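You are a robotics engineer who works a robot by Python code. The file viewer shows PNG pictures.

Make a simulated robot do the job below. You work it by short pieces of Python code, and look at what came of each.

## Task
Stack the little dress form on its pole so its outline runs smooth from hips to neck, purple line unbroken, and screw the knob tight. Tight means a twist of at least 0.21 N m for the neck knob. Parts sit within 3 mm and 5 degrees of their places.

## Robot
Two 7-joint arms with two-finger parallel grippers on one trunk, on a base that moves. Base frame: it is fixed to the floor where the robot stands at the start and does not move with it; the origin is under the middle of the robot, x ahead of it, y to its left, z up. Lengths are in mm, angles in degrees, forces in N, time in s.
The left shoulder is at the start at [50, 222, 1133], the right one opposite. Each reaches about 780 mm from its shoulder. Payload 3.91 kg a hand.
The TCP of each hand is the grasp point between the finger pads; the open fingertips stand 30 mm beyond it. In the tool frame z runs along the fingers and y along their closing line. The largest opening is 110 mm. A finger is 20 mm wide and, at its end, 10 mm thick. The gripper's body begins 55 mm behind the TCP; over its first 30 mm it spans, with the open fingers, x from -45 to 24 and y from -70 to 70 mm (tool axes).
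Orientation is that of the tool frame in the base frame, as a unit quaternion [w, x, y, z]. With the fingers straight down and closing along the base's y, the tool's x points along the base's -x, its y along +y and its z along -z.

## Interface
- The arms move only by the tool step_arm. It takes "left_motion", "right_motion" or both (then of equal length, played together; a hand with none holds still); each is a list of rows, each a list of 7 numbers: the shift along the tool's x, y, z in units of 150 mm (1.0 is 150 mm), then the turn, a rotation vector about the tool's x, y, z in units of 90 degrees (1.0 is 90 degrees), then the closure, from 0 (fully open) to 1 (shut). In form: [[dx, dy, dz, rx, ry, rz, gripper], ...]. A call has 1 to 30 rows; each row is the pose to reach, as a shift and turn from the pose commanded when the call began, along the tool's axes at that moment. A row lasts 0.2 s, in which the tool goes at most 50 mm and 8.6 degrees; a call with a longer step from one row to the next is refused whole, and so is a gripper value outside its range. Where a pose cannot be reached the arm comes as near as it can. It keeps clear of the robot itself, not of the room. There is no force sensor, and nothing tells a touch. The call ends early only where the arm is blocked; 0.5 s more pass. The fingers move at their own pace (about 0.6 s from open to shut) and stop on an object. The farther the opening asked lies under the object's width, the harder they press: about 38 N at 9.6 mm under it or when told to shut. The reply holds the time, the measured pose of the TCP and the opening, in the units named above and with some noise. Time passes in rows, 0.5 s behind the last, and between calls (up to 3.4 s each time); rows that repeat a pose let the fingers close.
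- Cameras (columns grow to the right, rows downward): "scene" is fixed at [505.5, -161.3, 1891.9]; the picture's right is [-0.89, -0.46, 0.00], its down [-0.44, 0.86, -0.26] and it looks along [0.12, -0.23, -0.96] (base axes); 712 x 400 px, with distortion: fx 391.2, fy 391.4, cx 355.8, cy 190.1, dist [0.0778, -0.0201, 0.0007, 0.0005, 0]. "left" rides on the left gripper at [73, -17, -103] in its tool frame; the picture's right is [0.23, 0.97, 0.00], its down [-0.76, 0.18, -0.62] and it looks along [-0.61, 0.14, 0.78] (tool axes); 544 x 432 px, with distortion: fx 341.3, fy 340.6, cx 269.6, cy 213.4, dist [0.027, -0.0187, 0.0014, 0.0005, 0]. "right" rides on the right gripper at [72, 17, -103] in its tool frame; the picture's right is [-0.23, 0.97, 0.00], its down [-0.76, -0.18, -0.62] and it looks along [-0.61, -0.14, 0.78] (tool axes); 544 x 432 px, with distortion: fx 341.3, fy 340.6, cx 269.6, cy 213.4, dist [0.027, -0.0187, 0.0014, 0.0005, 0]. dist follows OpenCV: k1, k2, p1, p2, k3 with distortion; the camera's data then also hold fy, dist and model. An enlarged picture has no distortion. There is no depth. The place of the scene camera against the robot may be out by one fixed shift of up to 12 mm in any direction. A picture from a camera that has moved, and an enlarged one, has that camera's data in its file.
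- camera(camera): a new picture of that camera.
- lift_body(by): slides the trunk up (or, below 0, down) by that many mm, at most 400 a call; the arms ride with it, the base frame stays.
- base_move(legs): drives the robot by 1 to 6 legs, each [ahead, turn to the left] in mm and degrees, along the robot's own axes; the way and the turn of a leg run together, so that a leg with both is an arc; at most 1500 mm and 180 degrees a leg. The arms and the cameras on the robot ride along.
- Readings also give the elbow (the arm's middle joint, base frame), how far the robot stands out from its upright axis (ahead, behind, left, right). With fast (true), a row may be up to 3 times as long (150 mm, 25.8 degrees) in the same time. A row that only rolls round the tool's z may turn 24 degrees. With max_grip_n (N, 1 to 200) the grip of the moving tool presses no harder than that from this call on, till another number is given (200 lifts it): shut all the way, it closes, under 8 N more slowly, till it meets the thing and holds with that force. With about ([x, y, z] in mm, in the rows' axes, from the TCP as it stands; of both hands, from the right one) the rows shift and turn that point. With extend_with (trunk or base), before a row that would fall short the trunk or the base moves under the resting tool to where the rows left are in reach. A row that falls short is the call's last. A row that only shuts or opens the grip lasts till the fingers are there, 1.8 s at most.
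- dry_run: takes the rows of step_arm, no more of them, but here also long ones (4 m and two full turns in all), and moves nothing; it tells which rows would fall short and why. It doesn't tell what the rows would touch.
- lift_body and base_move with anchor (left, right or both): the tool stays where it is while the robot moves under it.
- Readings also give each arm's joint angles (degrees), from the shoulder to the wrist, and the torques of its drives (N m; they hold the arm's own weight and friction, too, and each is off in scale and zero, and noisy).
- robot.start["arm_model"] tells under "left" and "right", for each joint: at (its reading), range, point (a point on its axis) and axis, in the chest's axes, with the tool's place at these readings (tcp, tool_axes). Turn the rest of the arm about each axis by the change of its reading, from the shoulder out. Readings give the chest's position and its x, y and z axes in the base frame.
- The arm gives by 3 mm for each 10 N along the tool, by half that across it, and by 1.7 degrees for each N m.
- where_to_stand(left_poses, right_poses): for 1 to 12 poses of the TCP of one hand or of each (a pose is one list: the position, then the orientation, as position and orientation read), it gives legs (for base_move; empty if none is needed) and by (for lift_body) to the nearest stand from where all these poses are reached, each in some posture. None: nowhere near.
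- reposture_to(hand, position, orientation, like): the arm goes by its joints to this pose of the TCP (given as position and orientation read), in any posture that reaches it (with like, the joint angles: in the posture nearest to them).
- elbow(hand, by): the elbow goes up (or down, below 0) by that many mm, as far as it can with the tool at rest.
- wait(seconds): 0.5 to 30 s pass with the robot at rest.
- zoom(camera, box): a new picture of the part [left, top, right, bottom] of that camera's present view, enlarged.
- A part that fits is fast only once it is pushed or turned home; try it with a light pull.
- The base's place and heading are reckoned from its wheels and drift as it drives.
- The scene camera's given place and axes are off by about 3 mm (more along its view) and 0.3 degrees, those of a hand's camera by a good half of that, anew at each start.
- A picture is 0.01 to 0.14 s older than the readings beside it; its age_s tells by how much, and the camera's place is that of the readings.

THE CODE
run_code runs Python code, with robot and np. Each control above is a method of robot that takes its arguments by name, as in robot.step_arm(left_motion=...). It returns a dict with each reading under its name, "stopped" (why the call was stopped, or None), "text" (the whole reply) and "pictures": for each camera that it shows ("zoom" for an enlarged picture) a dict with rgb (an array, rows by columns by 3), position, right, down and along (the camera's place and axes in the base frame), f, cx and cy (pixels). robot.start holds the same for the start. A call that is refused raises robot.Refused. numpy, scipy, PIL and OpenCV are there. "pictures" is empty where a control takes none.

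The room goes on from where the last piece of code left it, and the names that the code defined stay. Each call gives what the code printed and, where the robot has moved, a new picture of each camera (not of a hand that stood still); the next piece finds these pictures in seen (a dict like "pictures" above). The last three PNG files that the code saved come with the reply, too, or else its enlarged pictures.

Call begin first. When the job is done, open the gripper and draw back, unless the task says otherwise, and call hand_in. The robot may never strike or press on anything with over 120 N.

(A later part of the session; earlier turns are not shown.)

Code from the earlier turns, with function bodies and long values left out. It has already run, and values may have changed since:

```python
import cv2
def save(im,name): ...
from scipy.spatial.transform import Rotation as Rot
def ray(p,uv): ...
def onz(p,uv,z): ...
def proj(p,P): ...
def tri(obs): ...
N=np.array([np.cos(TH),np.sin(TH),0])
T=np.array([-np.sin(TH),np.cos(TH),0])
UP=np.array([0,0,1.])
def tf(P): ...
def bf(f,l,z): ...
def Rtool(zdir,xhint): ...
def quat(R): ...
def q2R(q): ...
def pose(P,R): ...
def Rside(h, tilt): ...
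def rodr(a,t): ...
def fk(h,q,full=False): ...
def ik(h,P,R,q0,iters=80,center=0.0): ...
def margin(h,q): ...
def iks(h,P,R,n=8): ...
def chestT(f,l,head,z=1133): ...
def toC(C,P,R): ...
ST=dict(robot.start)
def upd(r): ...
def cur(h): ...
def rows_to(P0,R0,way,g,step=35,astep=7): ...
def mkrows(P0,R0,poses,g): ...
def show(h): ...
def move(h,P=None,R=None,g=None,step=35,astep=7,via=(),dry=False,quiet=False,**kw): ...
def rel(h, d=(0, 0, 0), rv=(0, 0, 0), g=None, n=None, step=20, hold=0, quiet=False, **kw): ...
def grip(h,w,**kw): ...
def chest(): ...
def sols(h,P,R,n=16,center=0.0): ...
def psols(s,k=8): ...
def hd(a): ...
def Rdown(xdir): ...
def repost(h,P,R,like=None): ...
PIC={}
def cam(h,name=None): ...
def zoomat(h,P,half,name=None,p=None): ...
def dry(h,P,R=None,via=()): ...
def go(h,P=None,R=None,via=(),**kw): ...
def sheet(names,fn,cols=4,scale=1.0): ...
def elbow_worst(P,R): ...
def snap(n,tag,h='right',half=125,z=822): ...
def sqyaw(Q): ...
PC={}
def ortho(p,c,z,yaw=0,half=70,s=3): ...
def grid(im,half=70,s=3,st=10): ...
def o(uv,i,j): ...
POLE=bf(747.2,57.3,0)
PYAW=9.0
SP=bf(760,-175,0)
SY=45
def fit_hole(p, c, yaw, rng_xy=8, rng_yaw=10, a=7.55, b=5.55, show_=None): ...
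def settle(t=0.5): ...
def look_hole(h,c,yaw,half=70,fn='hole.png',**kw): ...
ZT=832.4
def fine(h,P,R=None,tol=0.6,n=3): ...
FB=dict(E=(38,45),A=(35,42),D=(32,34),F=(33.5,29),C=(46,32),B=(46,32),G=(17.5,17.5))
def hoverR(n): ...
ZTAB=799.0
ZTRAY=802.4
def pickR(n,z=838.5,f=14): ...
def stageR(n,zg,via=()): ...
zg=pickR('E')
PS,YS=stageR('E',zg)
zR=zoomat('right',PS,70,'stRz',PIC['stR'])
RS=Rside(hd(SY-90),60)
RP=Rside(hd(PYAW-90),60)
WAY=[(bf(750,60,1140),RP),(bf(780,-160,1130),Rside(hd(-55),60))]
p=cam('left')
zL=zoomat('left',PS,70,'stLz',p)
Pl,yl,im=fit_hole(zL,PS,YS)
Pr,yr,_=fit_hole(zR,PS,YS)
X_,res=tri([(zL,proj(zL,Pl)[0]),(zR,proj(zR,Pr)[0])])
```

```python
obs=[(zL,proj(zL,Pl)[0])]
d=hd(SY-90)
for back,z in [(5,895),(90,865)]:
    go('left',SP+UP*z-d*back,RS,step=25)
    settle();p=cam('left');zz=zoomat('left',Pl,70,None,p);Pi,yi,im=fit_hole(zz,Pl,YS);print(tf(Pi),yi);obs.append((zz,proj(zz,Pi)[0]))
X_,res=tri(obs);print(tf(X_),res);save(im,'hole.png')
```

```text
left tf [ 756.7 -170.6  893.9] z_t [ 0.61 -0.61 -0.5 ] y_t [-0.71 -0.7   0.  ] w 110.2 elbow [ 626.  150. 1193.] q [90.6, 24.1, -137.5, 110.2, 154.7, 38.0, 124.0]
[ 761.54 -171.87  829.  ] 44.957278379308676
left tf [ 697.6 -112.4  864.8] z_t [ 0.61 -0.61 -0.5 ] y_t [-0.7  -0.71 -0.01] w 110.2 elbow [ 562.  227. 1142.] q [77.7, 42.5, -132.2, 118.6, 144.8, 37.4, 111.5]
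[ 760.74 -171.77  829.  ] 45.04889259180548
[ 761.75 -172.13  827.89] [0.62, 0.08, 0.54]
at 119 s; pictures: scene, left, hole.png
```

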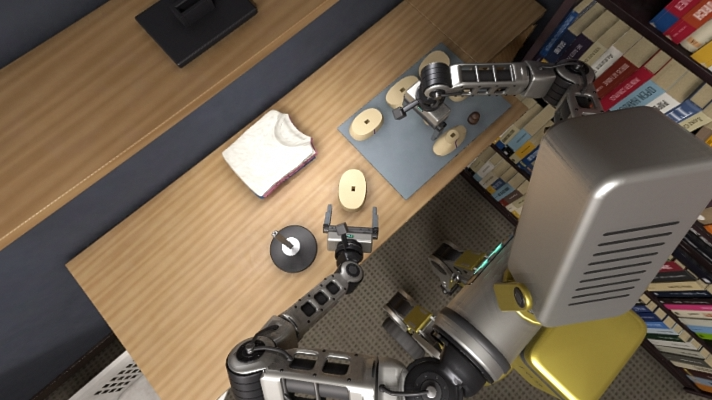

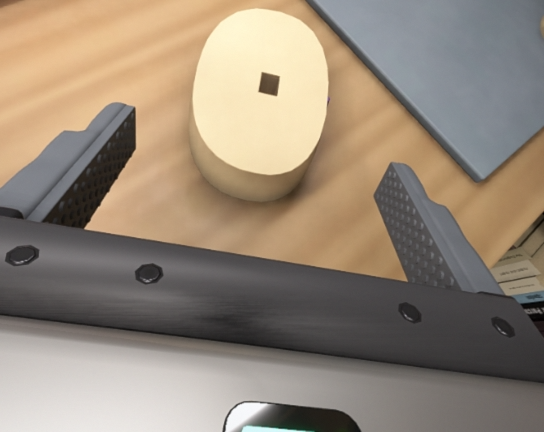

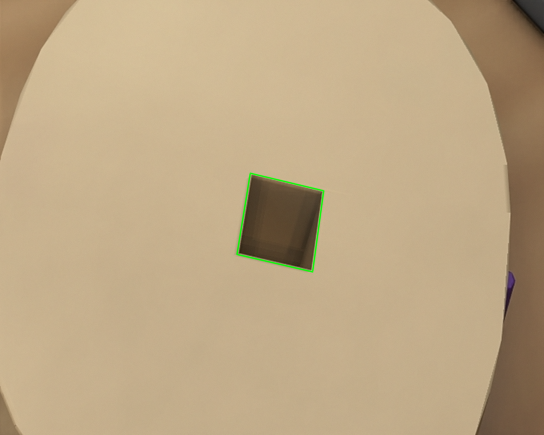

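```python
p=cam('left');P0,R0=cur('left')
print('cam in tool',R0.T@(p['position']-P0))
for uv,yy in [((135,107),-55),((135,150),-55),((392,162),55),((374,195),55),((83,228),-55),((400,280),55)]:
    o_=R0.T@(p['position']-P0);dd=R0.T@ray(p,uv)[0];print(uv,o_+dd*(yy-o_[1])/dd[1])
ZS=828.0
def approachL(n,Ph,y,s=14,dz=-2):
    fr,bk=FB[n];d=hd(y-90);R=Rside(d,60)
    c=Ph*[1,1,0]+hd(y)*(bk-fr)/2-d*s+UP*(ZS+dz)
    go('left',c+UP*38-d*12,R,step=25,g=1-min(108,fr+bk+22)/110,quiet=True);fine('left',c+UP*38-d*12,R,1.2,2)
    go('left',c+UP*3,R,step=10,quiet=True);fine('left',c,R,0.8)
    return c,R
c,R=approachL('E',X_,45.0)
P,y=look_hole('left',X_,45)
```

```text
cam in tool [  74.04  -16.11 -103.94]
(135, 107) [ 13.53 -55.    24.77]
(135, 150) [ -4.98 -55.    23.97]
(392, 162) [11.04 55.   30.26]
(374, 195) [-8.03 55.   30.85]
(83, 228) [ -4.16 -55.   -26.4 ]
(400, 280) [-12.84  55.   -18.1 ]
  OFF by 3.7 0.3
left tf [ 745.4 -151.1  863.7] z_t [ 0.61 -0.62 -0.49] y_t [-0.71 -0.71  0.  ] w 104.8 elbow [ 592.  190. 1133.] q [77.4, 33.4, -127.4, 108.5, 150.9, 34.0, 112.6]
left tf [ 753.4 -158.3  825.2] z_t [ 0.61 -0.61 -0.51] y_t [-0.71 -0.71 -0.  ] w 104.8 elbow [ 590.  174. 1110.] q [71.2, 29.9, -125.7, 100.0, 146.1, 32.1, 115.4]
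hole [ 761.24 -171.82  827.89] yaw 44.7
at 128 s; pictures: scene, left, hole.png
```

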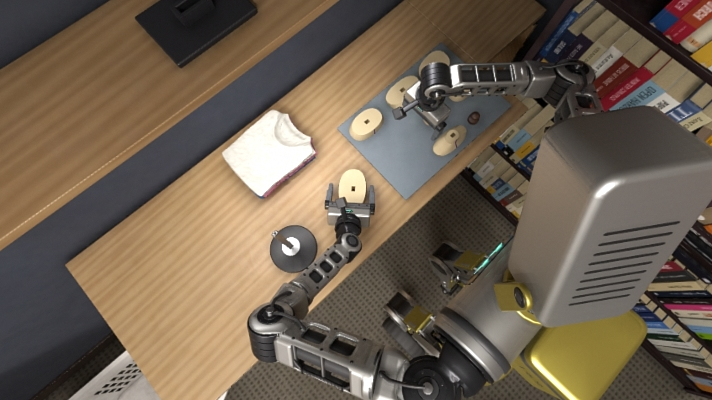

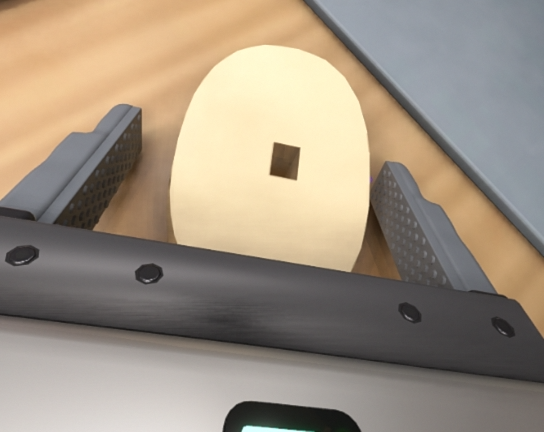

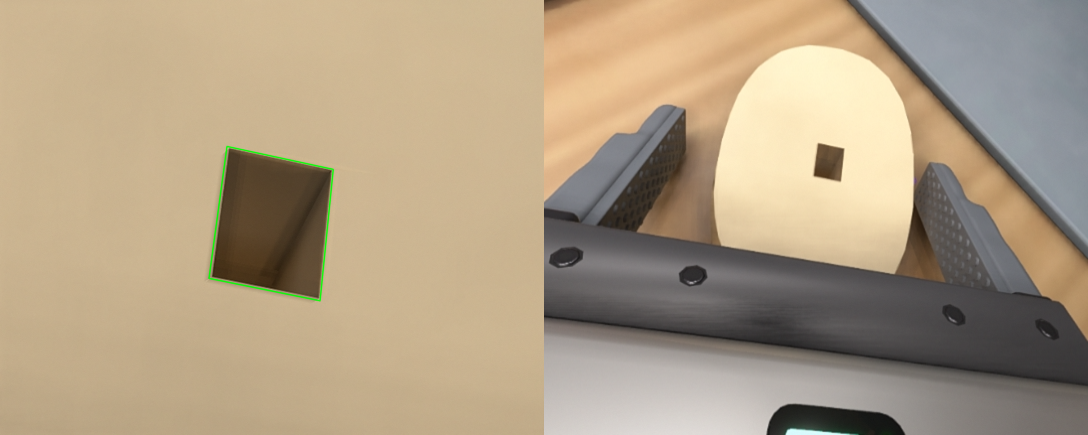

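```python
def intool(h,P,y):
    P0,R0=cur(h);return R0.T@(P-P0),R0.T@np.c_[hd(y),hd(y+90),UP]
def inworld(h,HT):
    P0,R0=cur(h);M=R0@HT[1];return P0+R0@HT[0],np.degrees(np.arctan2(M[:,0]@T,M[:,0]@N)),M
def graspL(P,y,f=16):
    grip('left',0,max_grip_n=f,hold=3)
    P,y=look_hole('left',P,y,fn='h1.png');PIC['t1']=cam('left')
    HT=intool('left',P,y);print('in tool',HT[0])
    rel('left',(0,0,25),step=10)
    settle();Pw,yw,M=inworld('left',HT);print('expect',tf(Pw),yw)
    P2,y2=look_hole('left',Pw,yw,fn='h2.png')
    return HT
HT=graspL(P,y)
```

```text
left tf [ 754.5 -158.5  825.7] z_t [ 0.61 -0.61 -0.5 ] y_t [-0.71 -0.71 -0.  ] w 80.3 elbow [ 590.  174. 1110.] q [71.1, 30.0, -125.6, 99.9, 145.9, 31.8, 115.5]
hole [ 762.98 -169.32  827.89] yaw 45.0
in tool [ 8.71  1.75 10.63]
left tf [ 752.8 -158.9  849.8] z_t [ 0.61 -0.61 -0.5 ] y_t [-0.71 -0.71 -0.  ] w 80.3 elbow [ 599.  178. 1130.] q [75.8, 30.6, -127.3, 104.3, 150.2, 33.1, 113.9]
expect [ 761.22 -169.79  852.1 ] 44.953151406034216
hole [ 763.96 -171.25  852.1 ] yaw 45.0
at 133 s; pictures: scene, left, h1.png, h2.png
```

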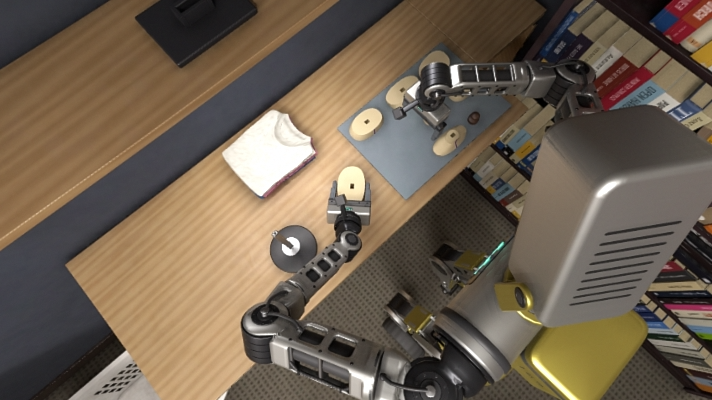

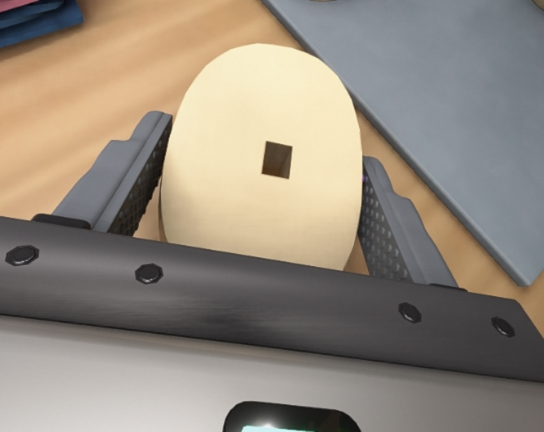

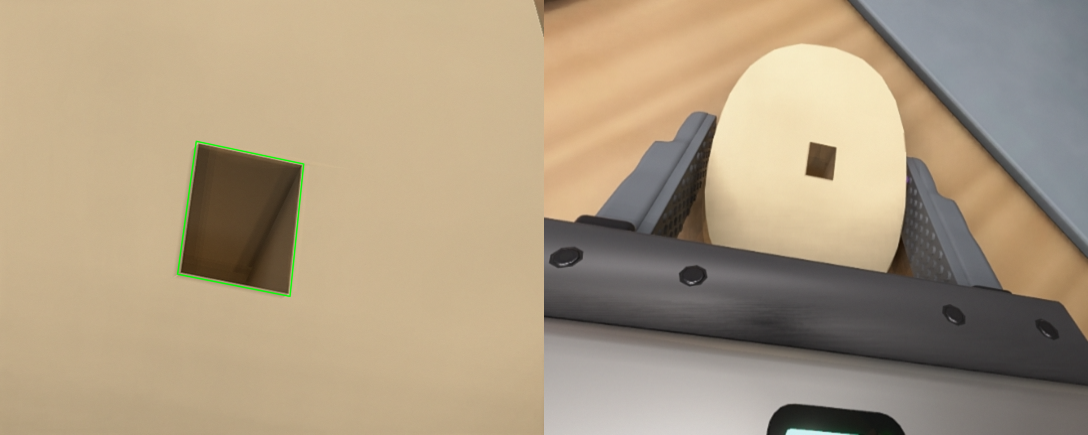

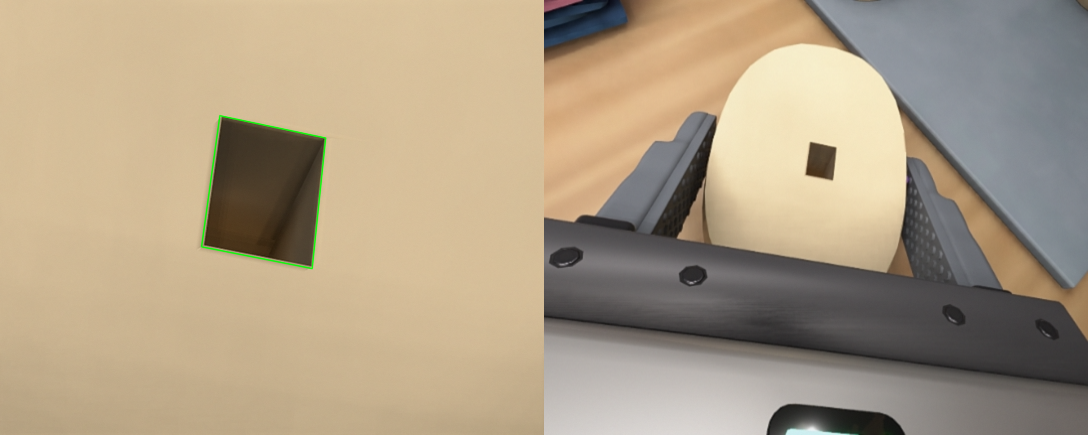

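```python
def corner_track(p,P,half=50):
    z=zoomat('left',P,half,None,p);return z
ref=None
Ptr=bf(640,-270,803)
for i,dv in enumerate([(0,0,0),(0,0,5),(0,0,5),(0,0,5),(0,0,0),(0,0,-5),(0,0,0.5),(0,0,10)]):
    rel('left',dv,quiet=True);settle();p=cam('left');P0,R0=cur('left')
    # fixed feature: tray corner, orthophoto at tray height
    o_=cv2.cvtColor(ortho(p,Ptr+N*12-T*8,803,0,half=20,s=4),cv2.COLOR_RGB2GRAY).astype(np.float32)
    if ref is None:ref=o_
    W=np.eye(2,3,dtype=np.float32)
    try:_,W=cv2.findTransformECC(ref,o_,W,cv2.MOTION_TRANSLATION)
    except Exception as e:pass
    print(dv,'tcp',tf(P0),'cam',tf(p['position']),'camintool',R0.T@(p['position']-P0),'along in tool',(R0.T@p['along']*100),'feature shift mm',W[:,2]/4)
save(ref.astype(np.uint8),'ref.png')
```

```text
(0, 0, 0) tcp [ 752.78 -158.99  849.8 ] cam [ 727.96 -110.25  965.9 ] camintool [  74.34  -17.16 -103.2 ] along in tool [-60.84  14.21  78.08] feature shift mm [0. 0.]
(0, 0, 5) tcp [ 753.   -159.01  855.4 ] cam [ 727.79 -109.24  970.6 ] camintool [  73.09  -17.42 -103.63] along in tool [-60.81  14.14  78.11] feature shift mm [-0.77  6.15]
(0, 0, 5) tcp [ 753.06 -158.34  860.7 ] cam [ 727.17 -109.58  975.1 ] camintool [  72.41  -16.4  -103.07] along in tool [-60.67  14.23  78.21] feature shift mm [0.22 1.41]
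(0, 0, 5) tcp [ 753.44 -159.05  864.9 ] cam [ 727.09 -109.94  980.5 ] camintool [  73.16  -16.33 -104.17] along in tool [-60.61  14.04  78.28] feature shift mm [ 0.66 -5.24]
(0, 0, 0) tcp [ 753.41 -158.96  864.8 ] cam [ 727.09 -109.94  980.4 ] camintool [  73.2   -16.29 -104.09] along in tool [-60.63  14.05  78.27] feature shift mm [ 0.65 -5.24]
(0, 0, -5) tcp [ 753.46 -159.37  859.5 ] cam [ 727.33 -110.27  975.1 ] camintool [  73.13  -16.68 -104.07] along in tool [-60.86  14.36  78.04] feature shift mm [0.24 1.31]
(0, 0, 0.5) tcp [ 753.46 -159.37  859.3 ] cam [ 727.23 -110.31  974.9 ] camintool [  73.    -16.26 -104.23] along in tool [-60.78  14.1   78.16] feature shift mm [0.24 1.57]
(0, 0, 10) tcp [ 751.9  -159.22  870.  ] cam [ 727.71 -109.59  985.1 ] camintool [  73.38  -18.23 -102.85] along in tool [-60.76  14.19  78.14] feature shift mm [-2.17 -7.03]
at 141 s; pictures: scene, left, ref.png
```

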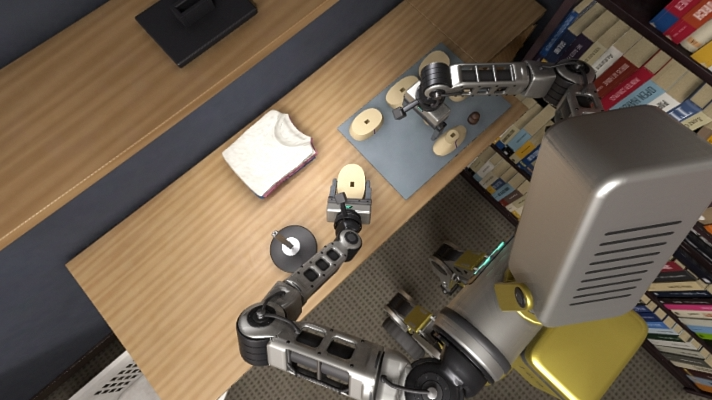

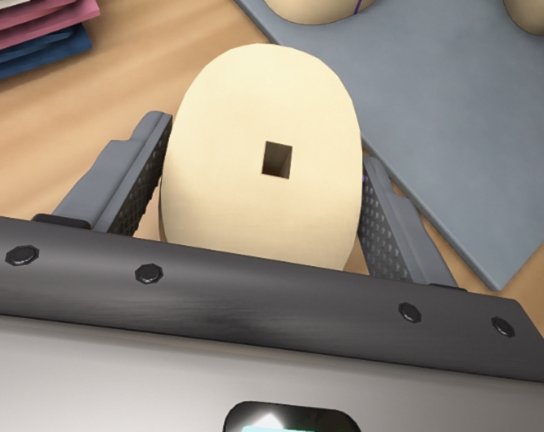

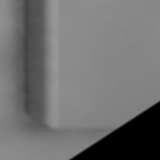

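```python
def orth(M):
    U,_,Vt=np.linalg.svd(M);return U@Vt
MT=dict(left=(np.array([73.2,-16.8,-103.6]),None),right=(np.array([72.,17,-103]),None))
def camR(p): return orth(np.c_[p['right'],p['down'],p['along']])
acc={'left':[],'right':[]}
def est(h):
    p=cam(h);P0,R0=cur(h);acc[h].append((R0.T@(p['position']-P0),R0.T@camR(p)))
    if MT[h][1] is None: return P0,R0,p
    tm,Rm=MT[h];R1=camR(p)@Rm.T;R=orth(R0+R1);P1=p['position']-R@tm
    return (P0+P1)/2,R,p
for i in range(8):
    rel('left',(0,0,12),quiet=True);settle();est('left')
MT['left']=(np.mean([a for a,b in acc['left']]+[MT['left'][0]]*8,0),orth(np.mean([b for a,b in acc['left']],0)));print(MT['left'])
def fixpic(h,p,P,R):
    tm,Rm=MT[h];q=dict(p);M=R@Rm;q['position']=P+R@tm;q['right'],q['down'],q['along']=M.T;return q
def hole_in_hand(hz,guess,fn='hole.png',gy=0):
    # hz: height of the top face over the TCP with the tool at its nominal tilt; guess: (ahead, left) of the TCP
    p=cam('left');q=fixpic('left',p,np.zeros(3),Rside(-T,60));c=-T*guess[0]+N*guess[1]+UP*hz
    z=zoomat('left',c,70,None,q);z=fixpic('left',z,np.zeros(3),Rside(-T,60))
    P,y,im=fit_hole(z,c,gy,rng_xy=6);save(np.hstack([im,cv2.resize(p['rgb'],(544,im.shape[0]))]),fn)
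    R=Rside(-T,60);print('hole: ahead %.2f left %.2f up %.2f yaw %.2f'%(-P@T,P@N,hz,y))
    return R.T@P,R.T@np.c_[hd(y),hd(y+90),UP]
HT=hole_in_hand(2.2,(14,-3))
def pose_for(HT,Phole,yaw):
    R=np.c_[hd(yaw),hd(yaw+90),UP]@HT[1].T;return Phole-R@HT[0],R
Pa,Ra=pose_for(HT,POLE+UP*(1078+30+25),PYAW)
go('left',Pa,Ra,via=[(bf(780,-160,1135),Rside(hd(-55),60))],step=30)
def Robs(h,tilt):
    t=np.radians(tilt);return Rtool(h*np.sin(t)-UP*np.cos(t),-h*np.cos(t)-UP*np.sin(t))
print(dry('right',bf(775,-130,1060),Robs(hd(99),65),via=[(bf(770,-300,1020),Rdown(N))]))
```

```text
(array([  73.38,  -16.89, -103.75]), array([[ 0.23, -0.76, -0.61],
       [ 0.97,  0.18,  0.14],
       [ 0.  , -0.62,  0.78]]))
hole: ahead 15.57 left -0.82 up 2.20 yaw 0.13
left tf [ 746.8   72.1 1131.7] z_t [ 0.14 -0.85 -0.5 ] y_t [-0.99 -0.16 -0.  ] w 80.3 elbow [ 441.  302. 1232.] q [108.4, 72.1, -108.6, 95.1, 152.8, -65.7, 103.1]
True
at 153 s; pictures: scene, left, hole.png
```

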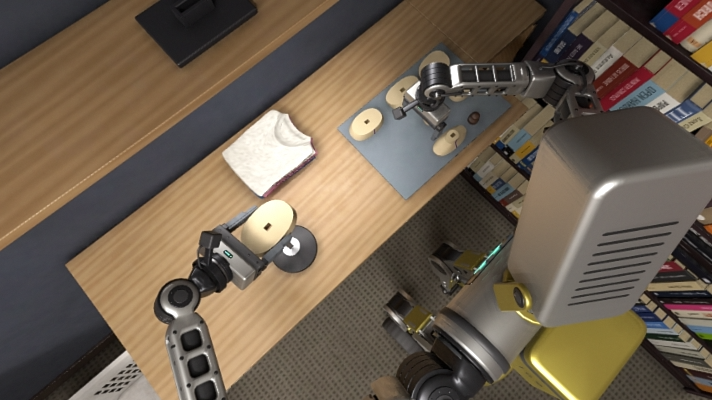

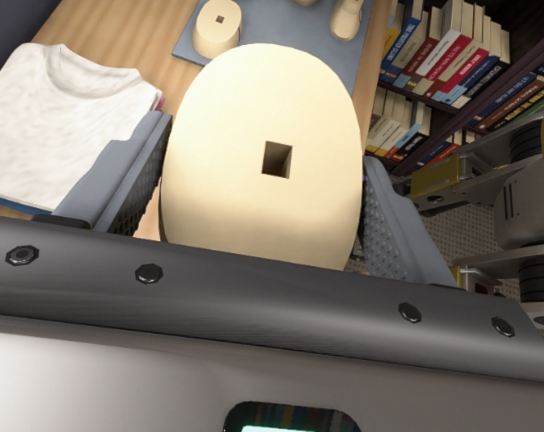

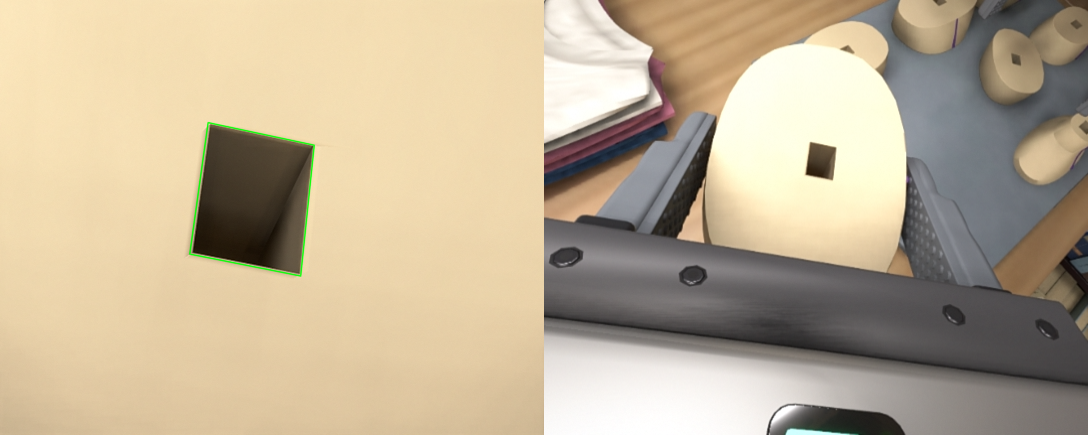

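```python
OBS=(bf(775,-130,1050),Robs(hd(99),68))
go('right',*OBS,via=[(bf(770,-300,1020),Rdown(N))])
settle();p=cam('right');zoomat('right',POLE+UP*1090,75,'o1',p);save(PIC['o1']['rgb'],'o1.png')
```

```text
right tf [ 774.5 -129.7 1050.1] z_t [-0.14  0.92 -0.37] y_t [-0.99 -0.15 -0.  ] w 101.0 elbow [ 619. -518. 1054.] q [54.3, 24.9, -53.8, 89.1, -72.1, 59.0, 125.4]
at 160 s; pictures: scene, right, o1.png
```

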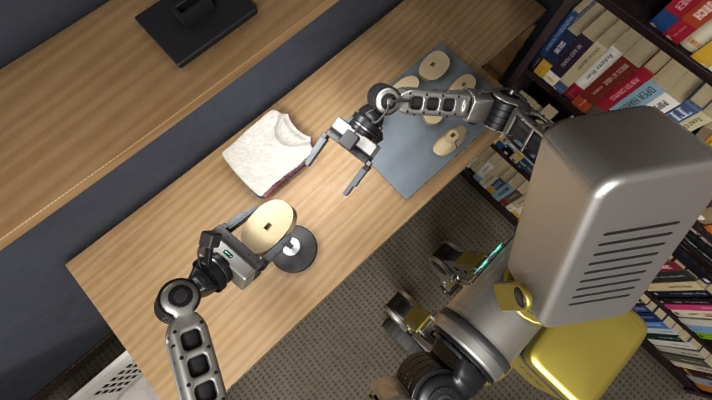

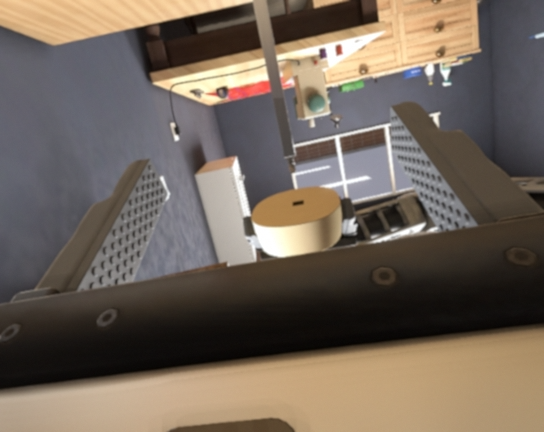

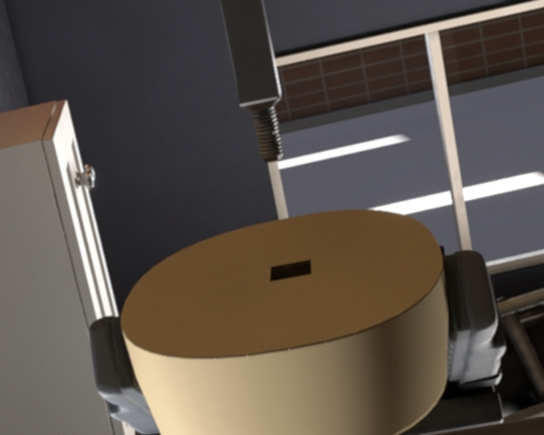

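```python
def side(p,c,axis,hw=25,hh=25,s=10,gridst=5):
    u=np.arange(-hw*s,hw*s)/s;v=np.arange(-hh*s,hh*s)/s;U,V=np.meshgrid(u,v)
    P=c+U.reshape(-1,1)*axis-V.reshape(-1,1)*UP
    uv=proj(p,P).reshape(len(v),len(u),2).astype(np.float32)
    im=cv2.remap(p['rgb'],uv[...,0],uv[...,1],cv2.INTER_CUBIC)
    im=(255*(im/255.)**0.65).astype(np.uint8)
    if gridst:
        o_=im.copy()
        for k in range(-200,201,gridst):
            col=(255,0,0) if k==0 else (0,200,0)
            x=int((k+hw)*s);y=int((k+hh)*s);cv2.line(o_,(x,0),(x,im.shape[0]),col,1);cv2.line(o_,(0,y),(im.shape[1],y),col,1)
        im=cv2.addWeighted(im,0.75,o_,0.25,0)
    return im
def servo(h,P,R,tol=0.5,n=4,quiet=False):
    e=None
    for i in range(n):
        settle();P0,R0,_=est(h);m=np.r_[P-P0,np.degrees(Rot.from_matrix(R@R0.T).as_rotvec())]
        e=m if e is None else m*0.7   # what is left after a correction is partly noise
        if np.linalg.norm(e[:3])<tol and np.linalg.norm(e[3:])<0.25:break
        rel(h,e[:3],e[3:],quiet=True,step=10)
    if not quiet:print('servo left-over',tf(m[:3]),m[3:])
def watch(z,fn='side.png',half=46,hw=25,hh=25,s=10):
    p=cam('right');zz=zoomat('right',POLE+UP*z,half,'w',p);im=side(zz,POLE+UP*z,hd(PYAW),hw,hh,s)
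    if fn:save(im,fn)
    return im
Pa,Ra=pose_for(HT,POLE+UP*(1078+30+5),PYAW)
servo('left',Pa,Ra)
watch(1078);
```

```text
servo left-over [-1.08  0.28  0.01] [-0.   -0.03  0.34]
at 165 s; pictures: scene, left, side.png
```

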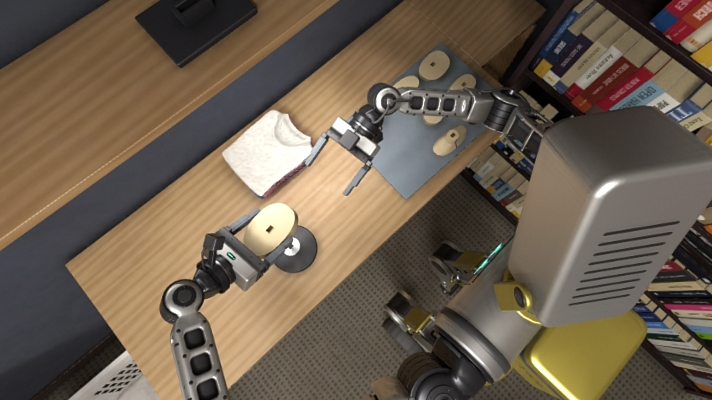

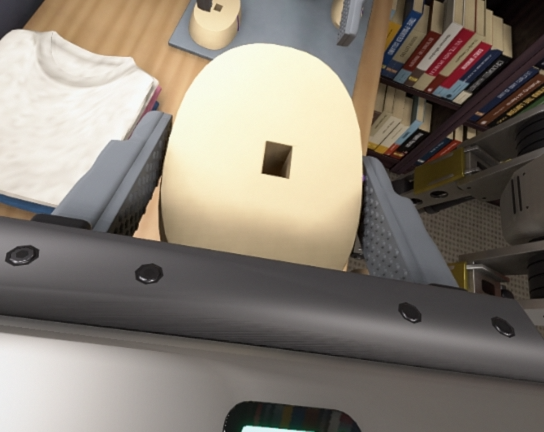

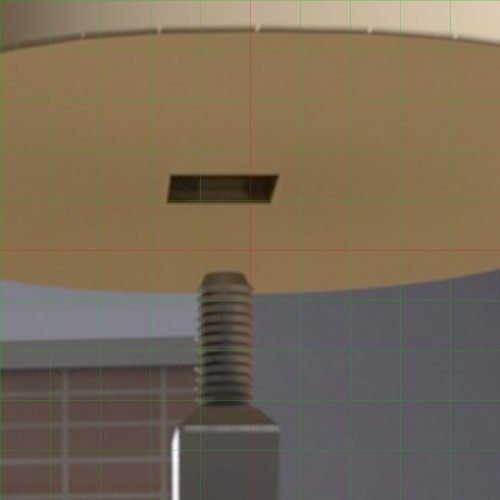

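```python
rel('left',hd(PYAW)*0.3-UP*18,step=4);settle();a=watch(1066,None)
rel('left',-UP*12,step=2);settle();b=watch(1066,None)
save(np.hstack([a,b]),'side.png')
p=cam('left');z=robot.zoom(camera='left',box=[230,122,325,198])['pictures']['zoom'];save(z['rgb'],'hole.png')
```

```text
left tf [ 746.1   74.  1093.2] z_t [ 0.13 -0.86 -0.5 ] y_t [-0.99 -0.15  0.  ] w 80.3 elbow [ 443.  304. 1224.] q [102.8, 72.2, -109.0, 94.8, 153.2, -63.3, 97.6]
left tf [ 745.3   72.5 1082. ] z_t [ 0.13 -0.86 -0.5 ] y_t [-0.99 -0.15 -0.  ] w 80.3 elbow [ 443.  305. 1223.] q [101.1, 72.1, -109.8, 94.9, 153.6, -61.9, 95.2]
at 168 s; pictures: scene, left, side.png, hole.png
```

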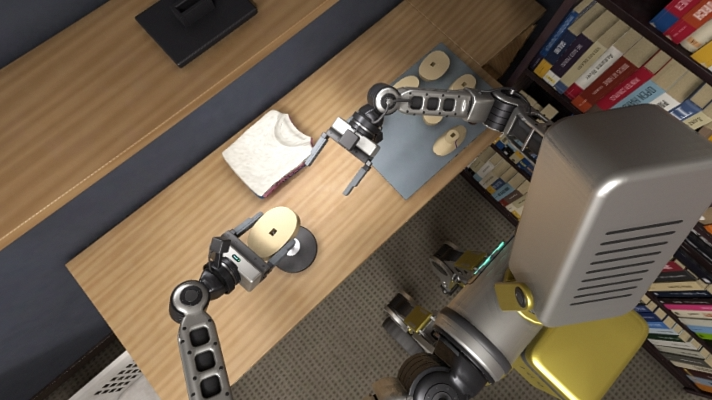

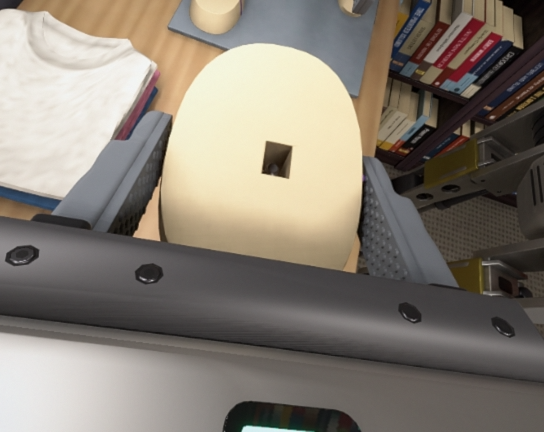

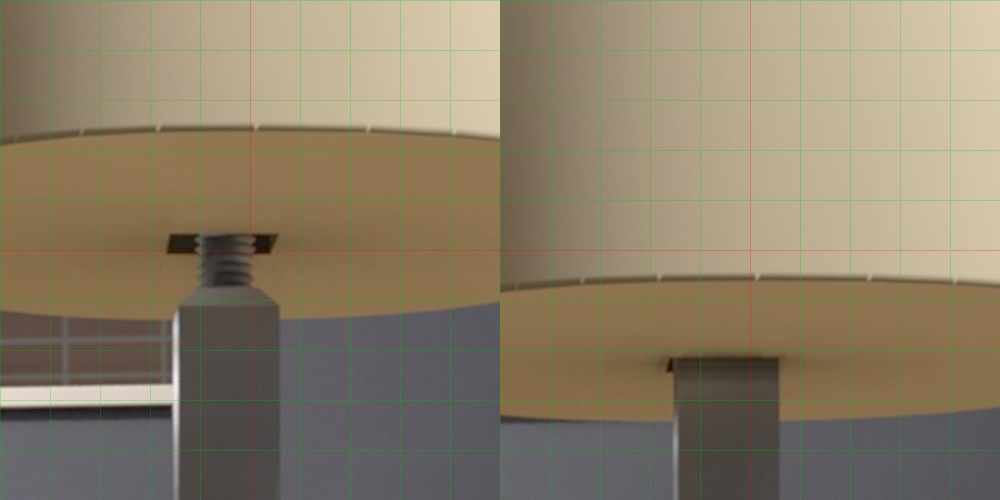

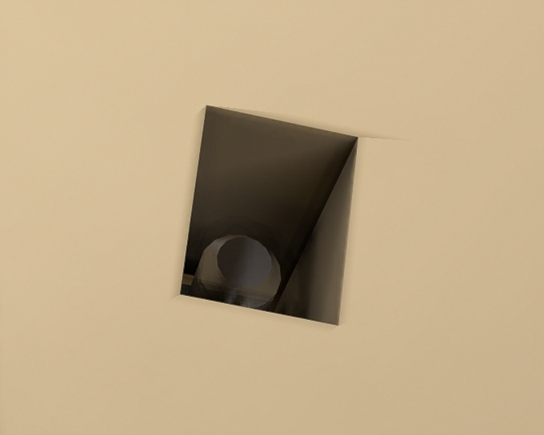

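```python
rel('left',hd(PYAW)*0.3-UP*40,step=4);settle();b=watch(1066,'side.png')
def lz(fn='hole.png'):
    z=robot.zoom(camera='left',box=[217,105,342,204])['pictures']['zoom']
    if fn:save(z['rgb'],fn)
    return z
lz();print(ST['left_joint torques'])
```

```text
left tf [ 745.2   73.  1041.1] z_t [ 0.13 -0.86 -0.5 ] y_t [-0.99 -0.15  0.  ] w 80.3 elbow [ 449.  304. 1214.] q [95.1, 70.8, -110.0, 93.2, 154.7, -59.3, 89.4]
[9.27, -0.29, 6.93, -0.21, 0.82, 0.0, 0.11]
at 171 s; pictures: scene, left, side.png, hole.png
```

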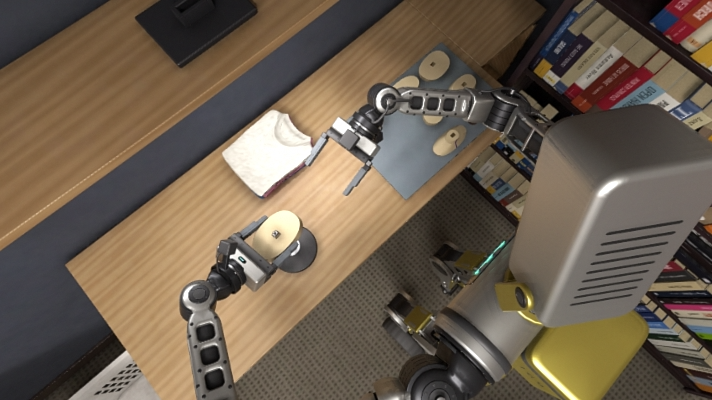

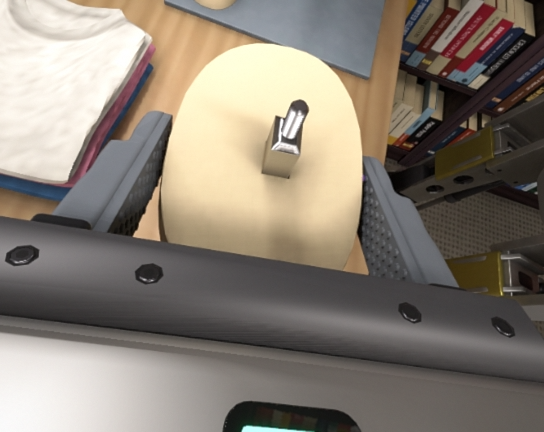

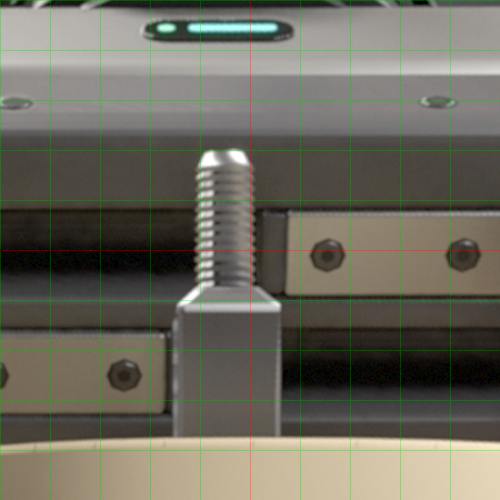

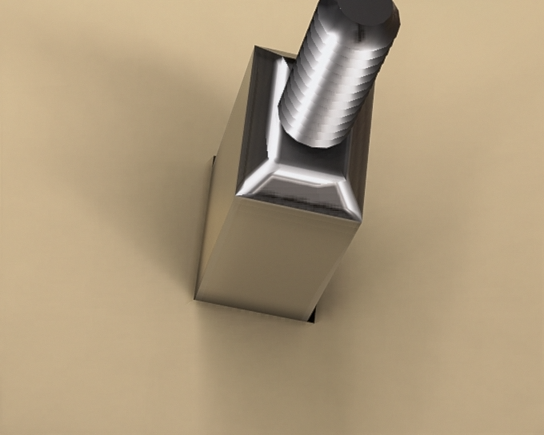

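```python
ims=[]
rel('left',hd(PYAW)*0.4+hd(PYAW+90)*0.4-UP*45,step=6);settle();ims.append(watch(1066,None,half=70,hw=30,hh=40,s=6));a=lz(None)
rel('left',-UP*45,step=6);settle();ims.append(watch(1066,None,half=70,hw=30,hh=40,s=6));b=lz(None)
save(np.hstack(ims),'side.png');save(np.hstack([a['rgb'],b['rgb']]),'hole.png');print(ST['left_joint torques'])
```

```text
left tf [745.4  74.  996.5] z_t [ 0.13 -0.86 -0.5 ] y_t [-0.99 -0.15 -0.  ] w 80.3 elbow [ 455.  304. 1185.] q [84.3, 69.6, -103.5, 90.7, 153.4, -58.0, 85.5]
left tf [746.3  72.9 951.3] z_t [ 0.13 -0.86 -0.5 ] y_t [-0.99 -0.15  0.  ] w 80.3 elbow [ 464.  297. 1156.] q [71.3, 66.9, -95.2, 86.3, 151.7, -57.2, 80.9]
[10.37, 3.1, 7.48, 0.32, 0.95, 0.16, 0.14]
at 176 s; pictures: scene, left, side.png, hole.png
```

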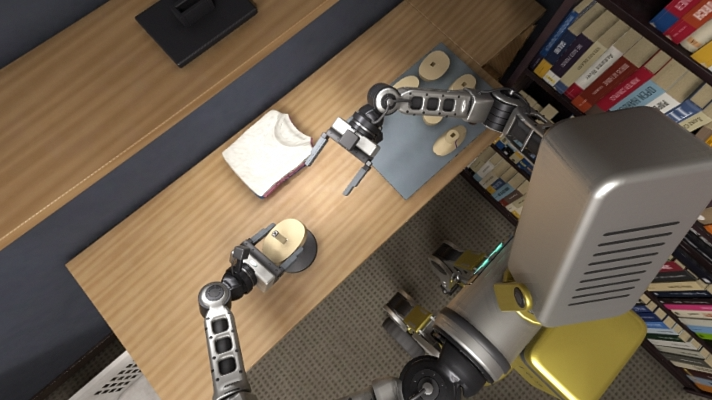

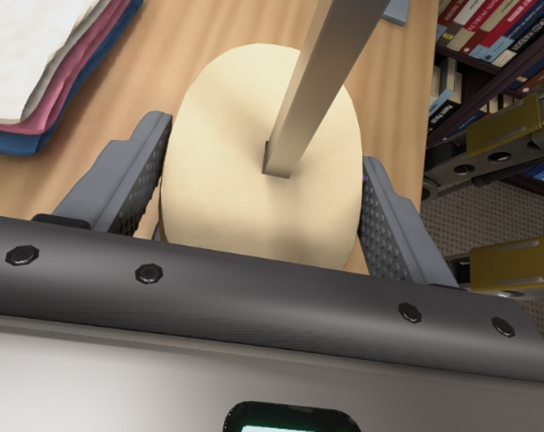

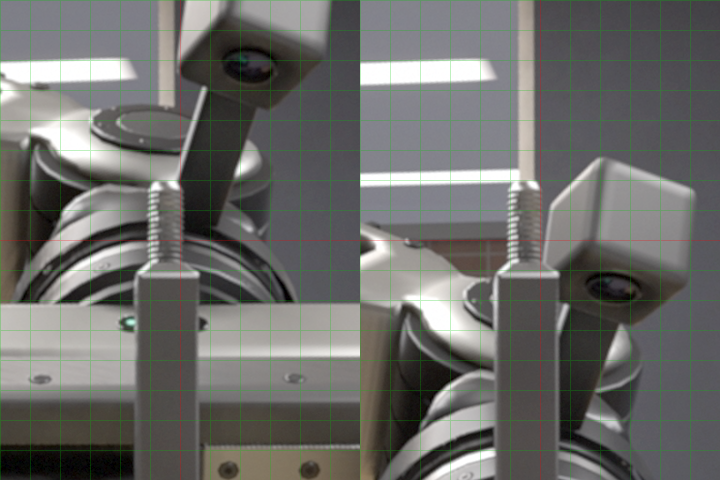

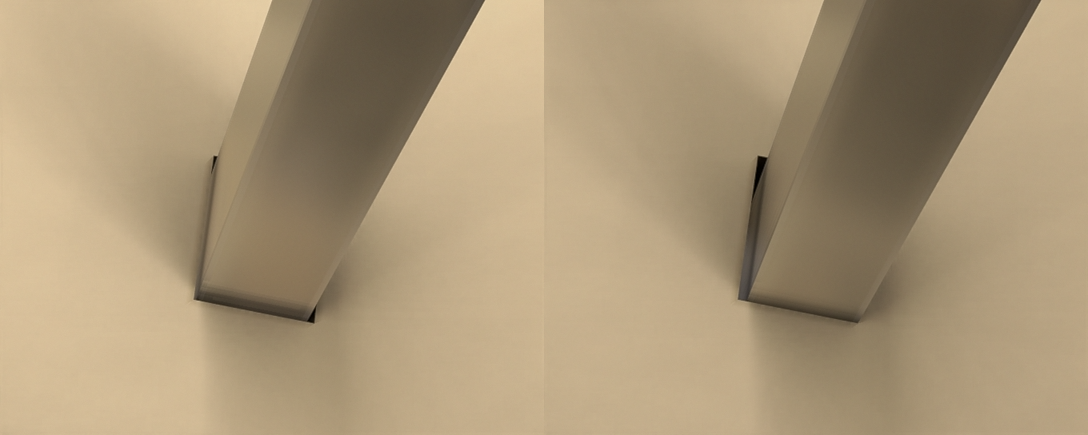

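```python
rel('left',-hd(PYAW)*0.6+hd(PYAW+90)*0.3-UP*64,step=6);settle();a=lz('hole.png')
go('right',bf(775,-130,885),Robs(hd(99),62))
settle();watch(858,'side.png',half=80,hw=55,hh=35,s=8);
```

```text
left tf [744.2  75.7 887.4] z_t [ 0.13 -0.86 -0.5 ] y_t [-0.99 -0.15 -0.  ] w 80.3 elbow [ 466.  283. 1118.] q [54.9, 61.5, -82.8, 78.0, 147.8, -58.0, 75.6]
right tf [ 775.3 -132.5  886.2] z_t [-0.14  0.87 -0.47] y_t [-0.99 -0.15 -0.  ] w 101.0 elbow [ 592. -494. 1009.] q [44.2, 20.3, -59.7, 73.3, -75.1, 55.6, 106.2]
at 182 s; pictures: scene, right, left, hole.png, side.png
```

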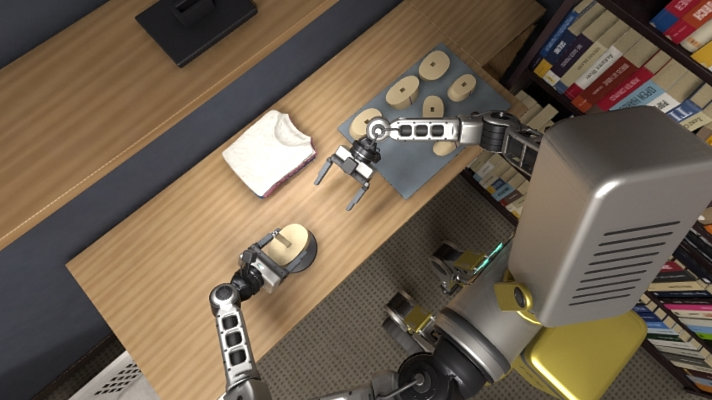

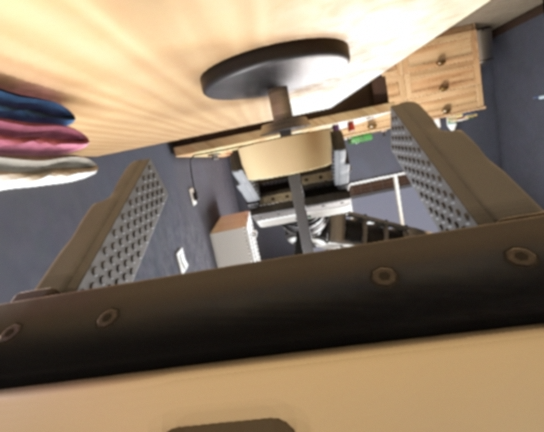

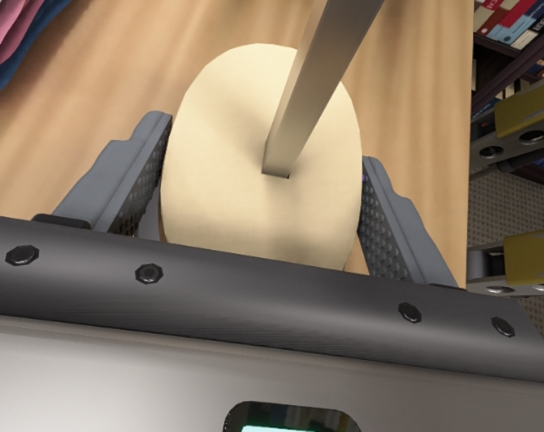

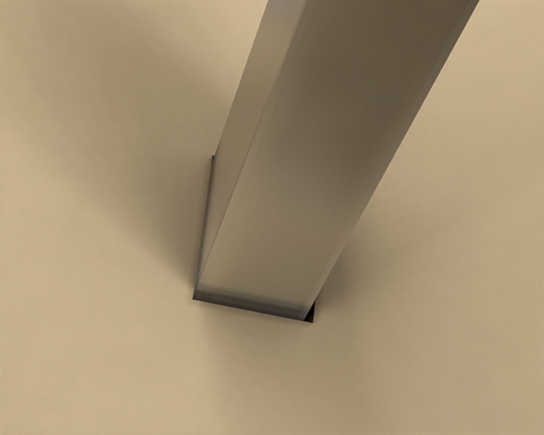

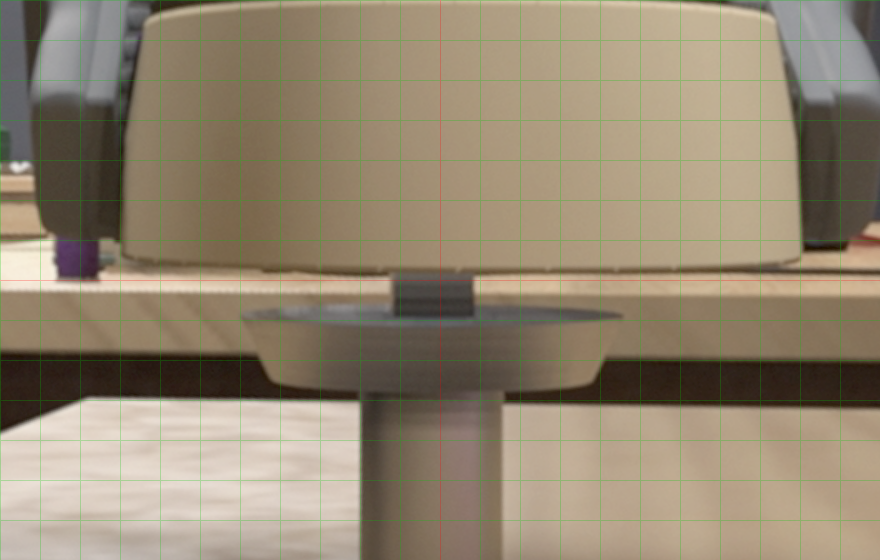

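```python
rel('left',hd(PYAW)*0.3-UP*7.4,step=2);settle();a=watch(858,None,half=80,hw=55,hh=35,s=6)
print(tf(est('left')[0]))
grip('left',100,hold=1);settle();b=watch(858,None,half=80,hw=55,hh=35,s=6)
save(np.hstack([a,b]),'side.png')
rel('left',hd(PYAW+90)*70+UP*40,step=20)
```

```text
left tf [745.5  74.5 880.7] z_t [ 0.13 -0.86 -0.5 ] y_t [-0.99 -0.15  0.  ] w 80.3 elbow [ 473.  280. 1112.] q [54.1, 60.6, -82.7, 76.6, 147.9, -58.1, 74.6]
[745.64  74.14 880.44]
left tf [745.6  74.6 880.8] z_t [ 0.13 -0.86 -0.5 ] y_t [-0.99 -0.15  0.  ] w 100.0 elbow [ 473.  280. 1112.] q [54.1, 60.6, -82.8, 76.7, 147.9, -58.1, 74.6]
left tf [735.4 143.3 919.9] z_t [ 0.13 -0.86 -0.5 ] y_t [-0.99 -0.15  0.  ] w 100.0 elbow [ 448.  297. 1136.] q [55.9, 67.2, -79.5, 72.8, 148.8, -69.5, 73.5]
at 186 s; pictures: scene, left, side.png
```

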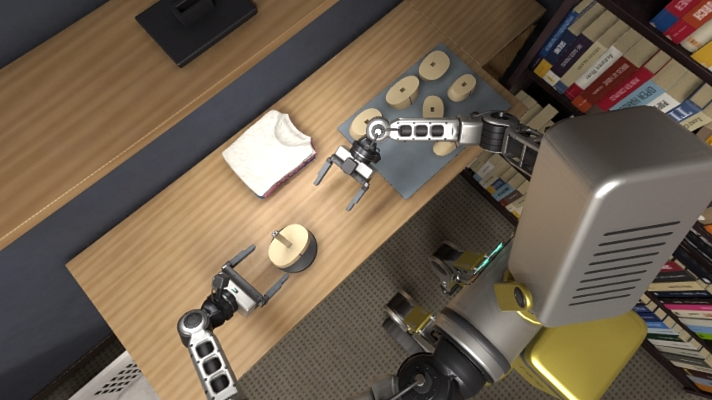

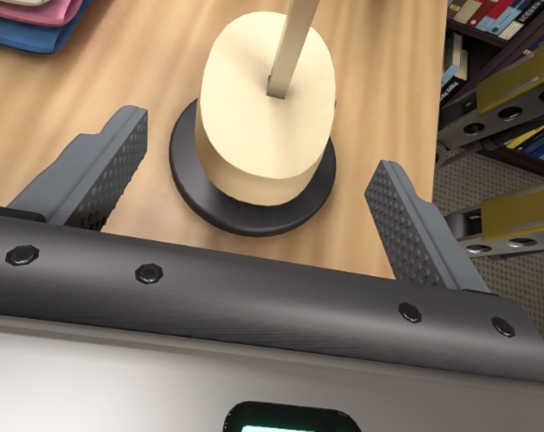

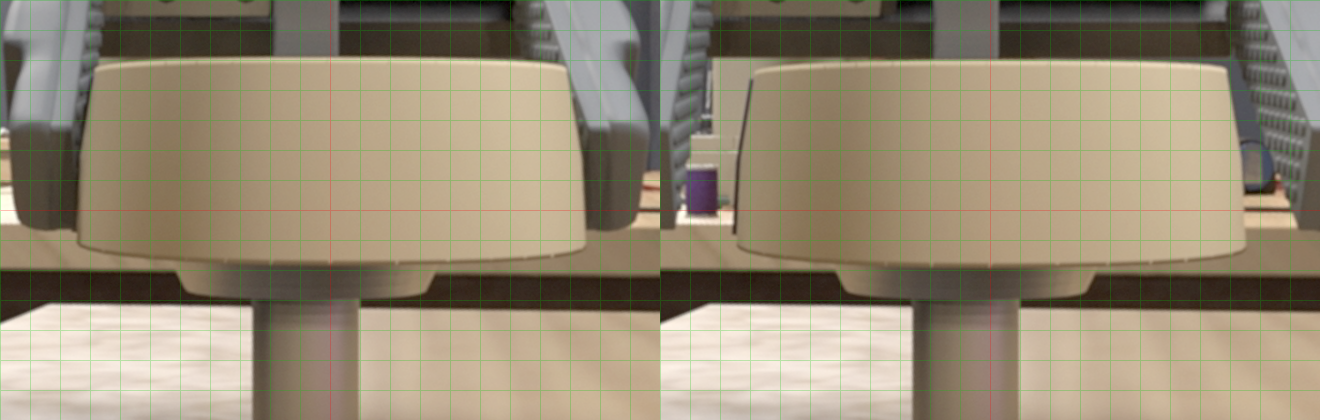

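```python
LW=(bf(735,140,1130),RP)
go('left',*LW)
go('right',bf(800,-330,950),Rdown(T),via=[(bf(775,-200,960),Robs(hd(99),35)),(bf(770,-300,960),Rdown(N))])
hoverR('A')
zg=pickR('A')
```

```text
left tf [ 733.8  139.9 1129.9] z_t [ 0.14 -0.85 -0.5 ] y_t [-0.99 -0.16  0.  ] w 100.0 elbow [ 419.  313. 1195.] q [78.8, 76.6, -72.1, 87.0, 144.8, -80.4, 103.8]
right tf [ 801.3 -331.8  951.1] z_t [-0.  0. -1.] y_t [ 1. -0. -0.] w 101.0 elbow [ 637. -568. 1156.] q [78.2, 36.9, -85.3, 92.2, -99.2, 87.8, -31.2]
right tf [ 884.5 -337.6  895.3] z_t [ 0.  0. -1.] y_t [ 1.   -0.01  0.  ] w 95.0 elbow [ 659. -506. 1133.] q [75.0, 24.0, -86.4, 60.5, -100.7, 81.2, -48.9]
hole [ 881.75 -336.56  832.4 ] yaw 0.4
right tf [ 887.  -336.4  871.2] z_t [-0.  0. -1.] y_t [ 1.  0. -0.] w 95.0 elbow [ 657. -501. 1122.] q [72.9, 22.7, -87.0, 57.7, -101.3, 78.6, -50.7]
right tf [ 885.8 -334.5  838. ] z_t [ 0.  0. -1.] y_t [1. 0. 0.] w 94.9 elbow [ 653. -487. 1108.] q [69.9, 20.7, -87.8, 53.5, -102.3, 74.9, -52.5]
right tf [ 885.6 -334.9  838. ] z_t [ 0. -0. -1.] y_t [1. 0. 0.] w 74.5 elbow [ 656. -491. 1105.] q [70.0, 20.8, -87.9, 53.8, -102.6, 74.9, -52.1]
right tf [ 885.6 -334.5  899.1] z_t [ 0. -0. -1.] y_t [1. 0. 0.] w 74.5 elbow [ 658. -509. 1134.] q [75.4, 24.2, -86.5, 61.5, -100.8, 81.4, -48.7]
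at 210 s; pictures: scene, right, left, hole.png, s1.png
```

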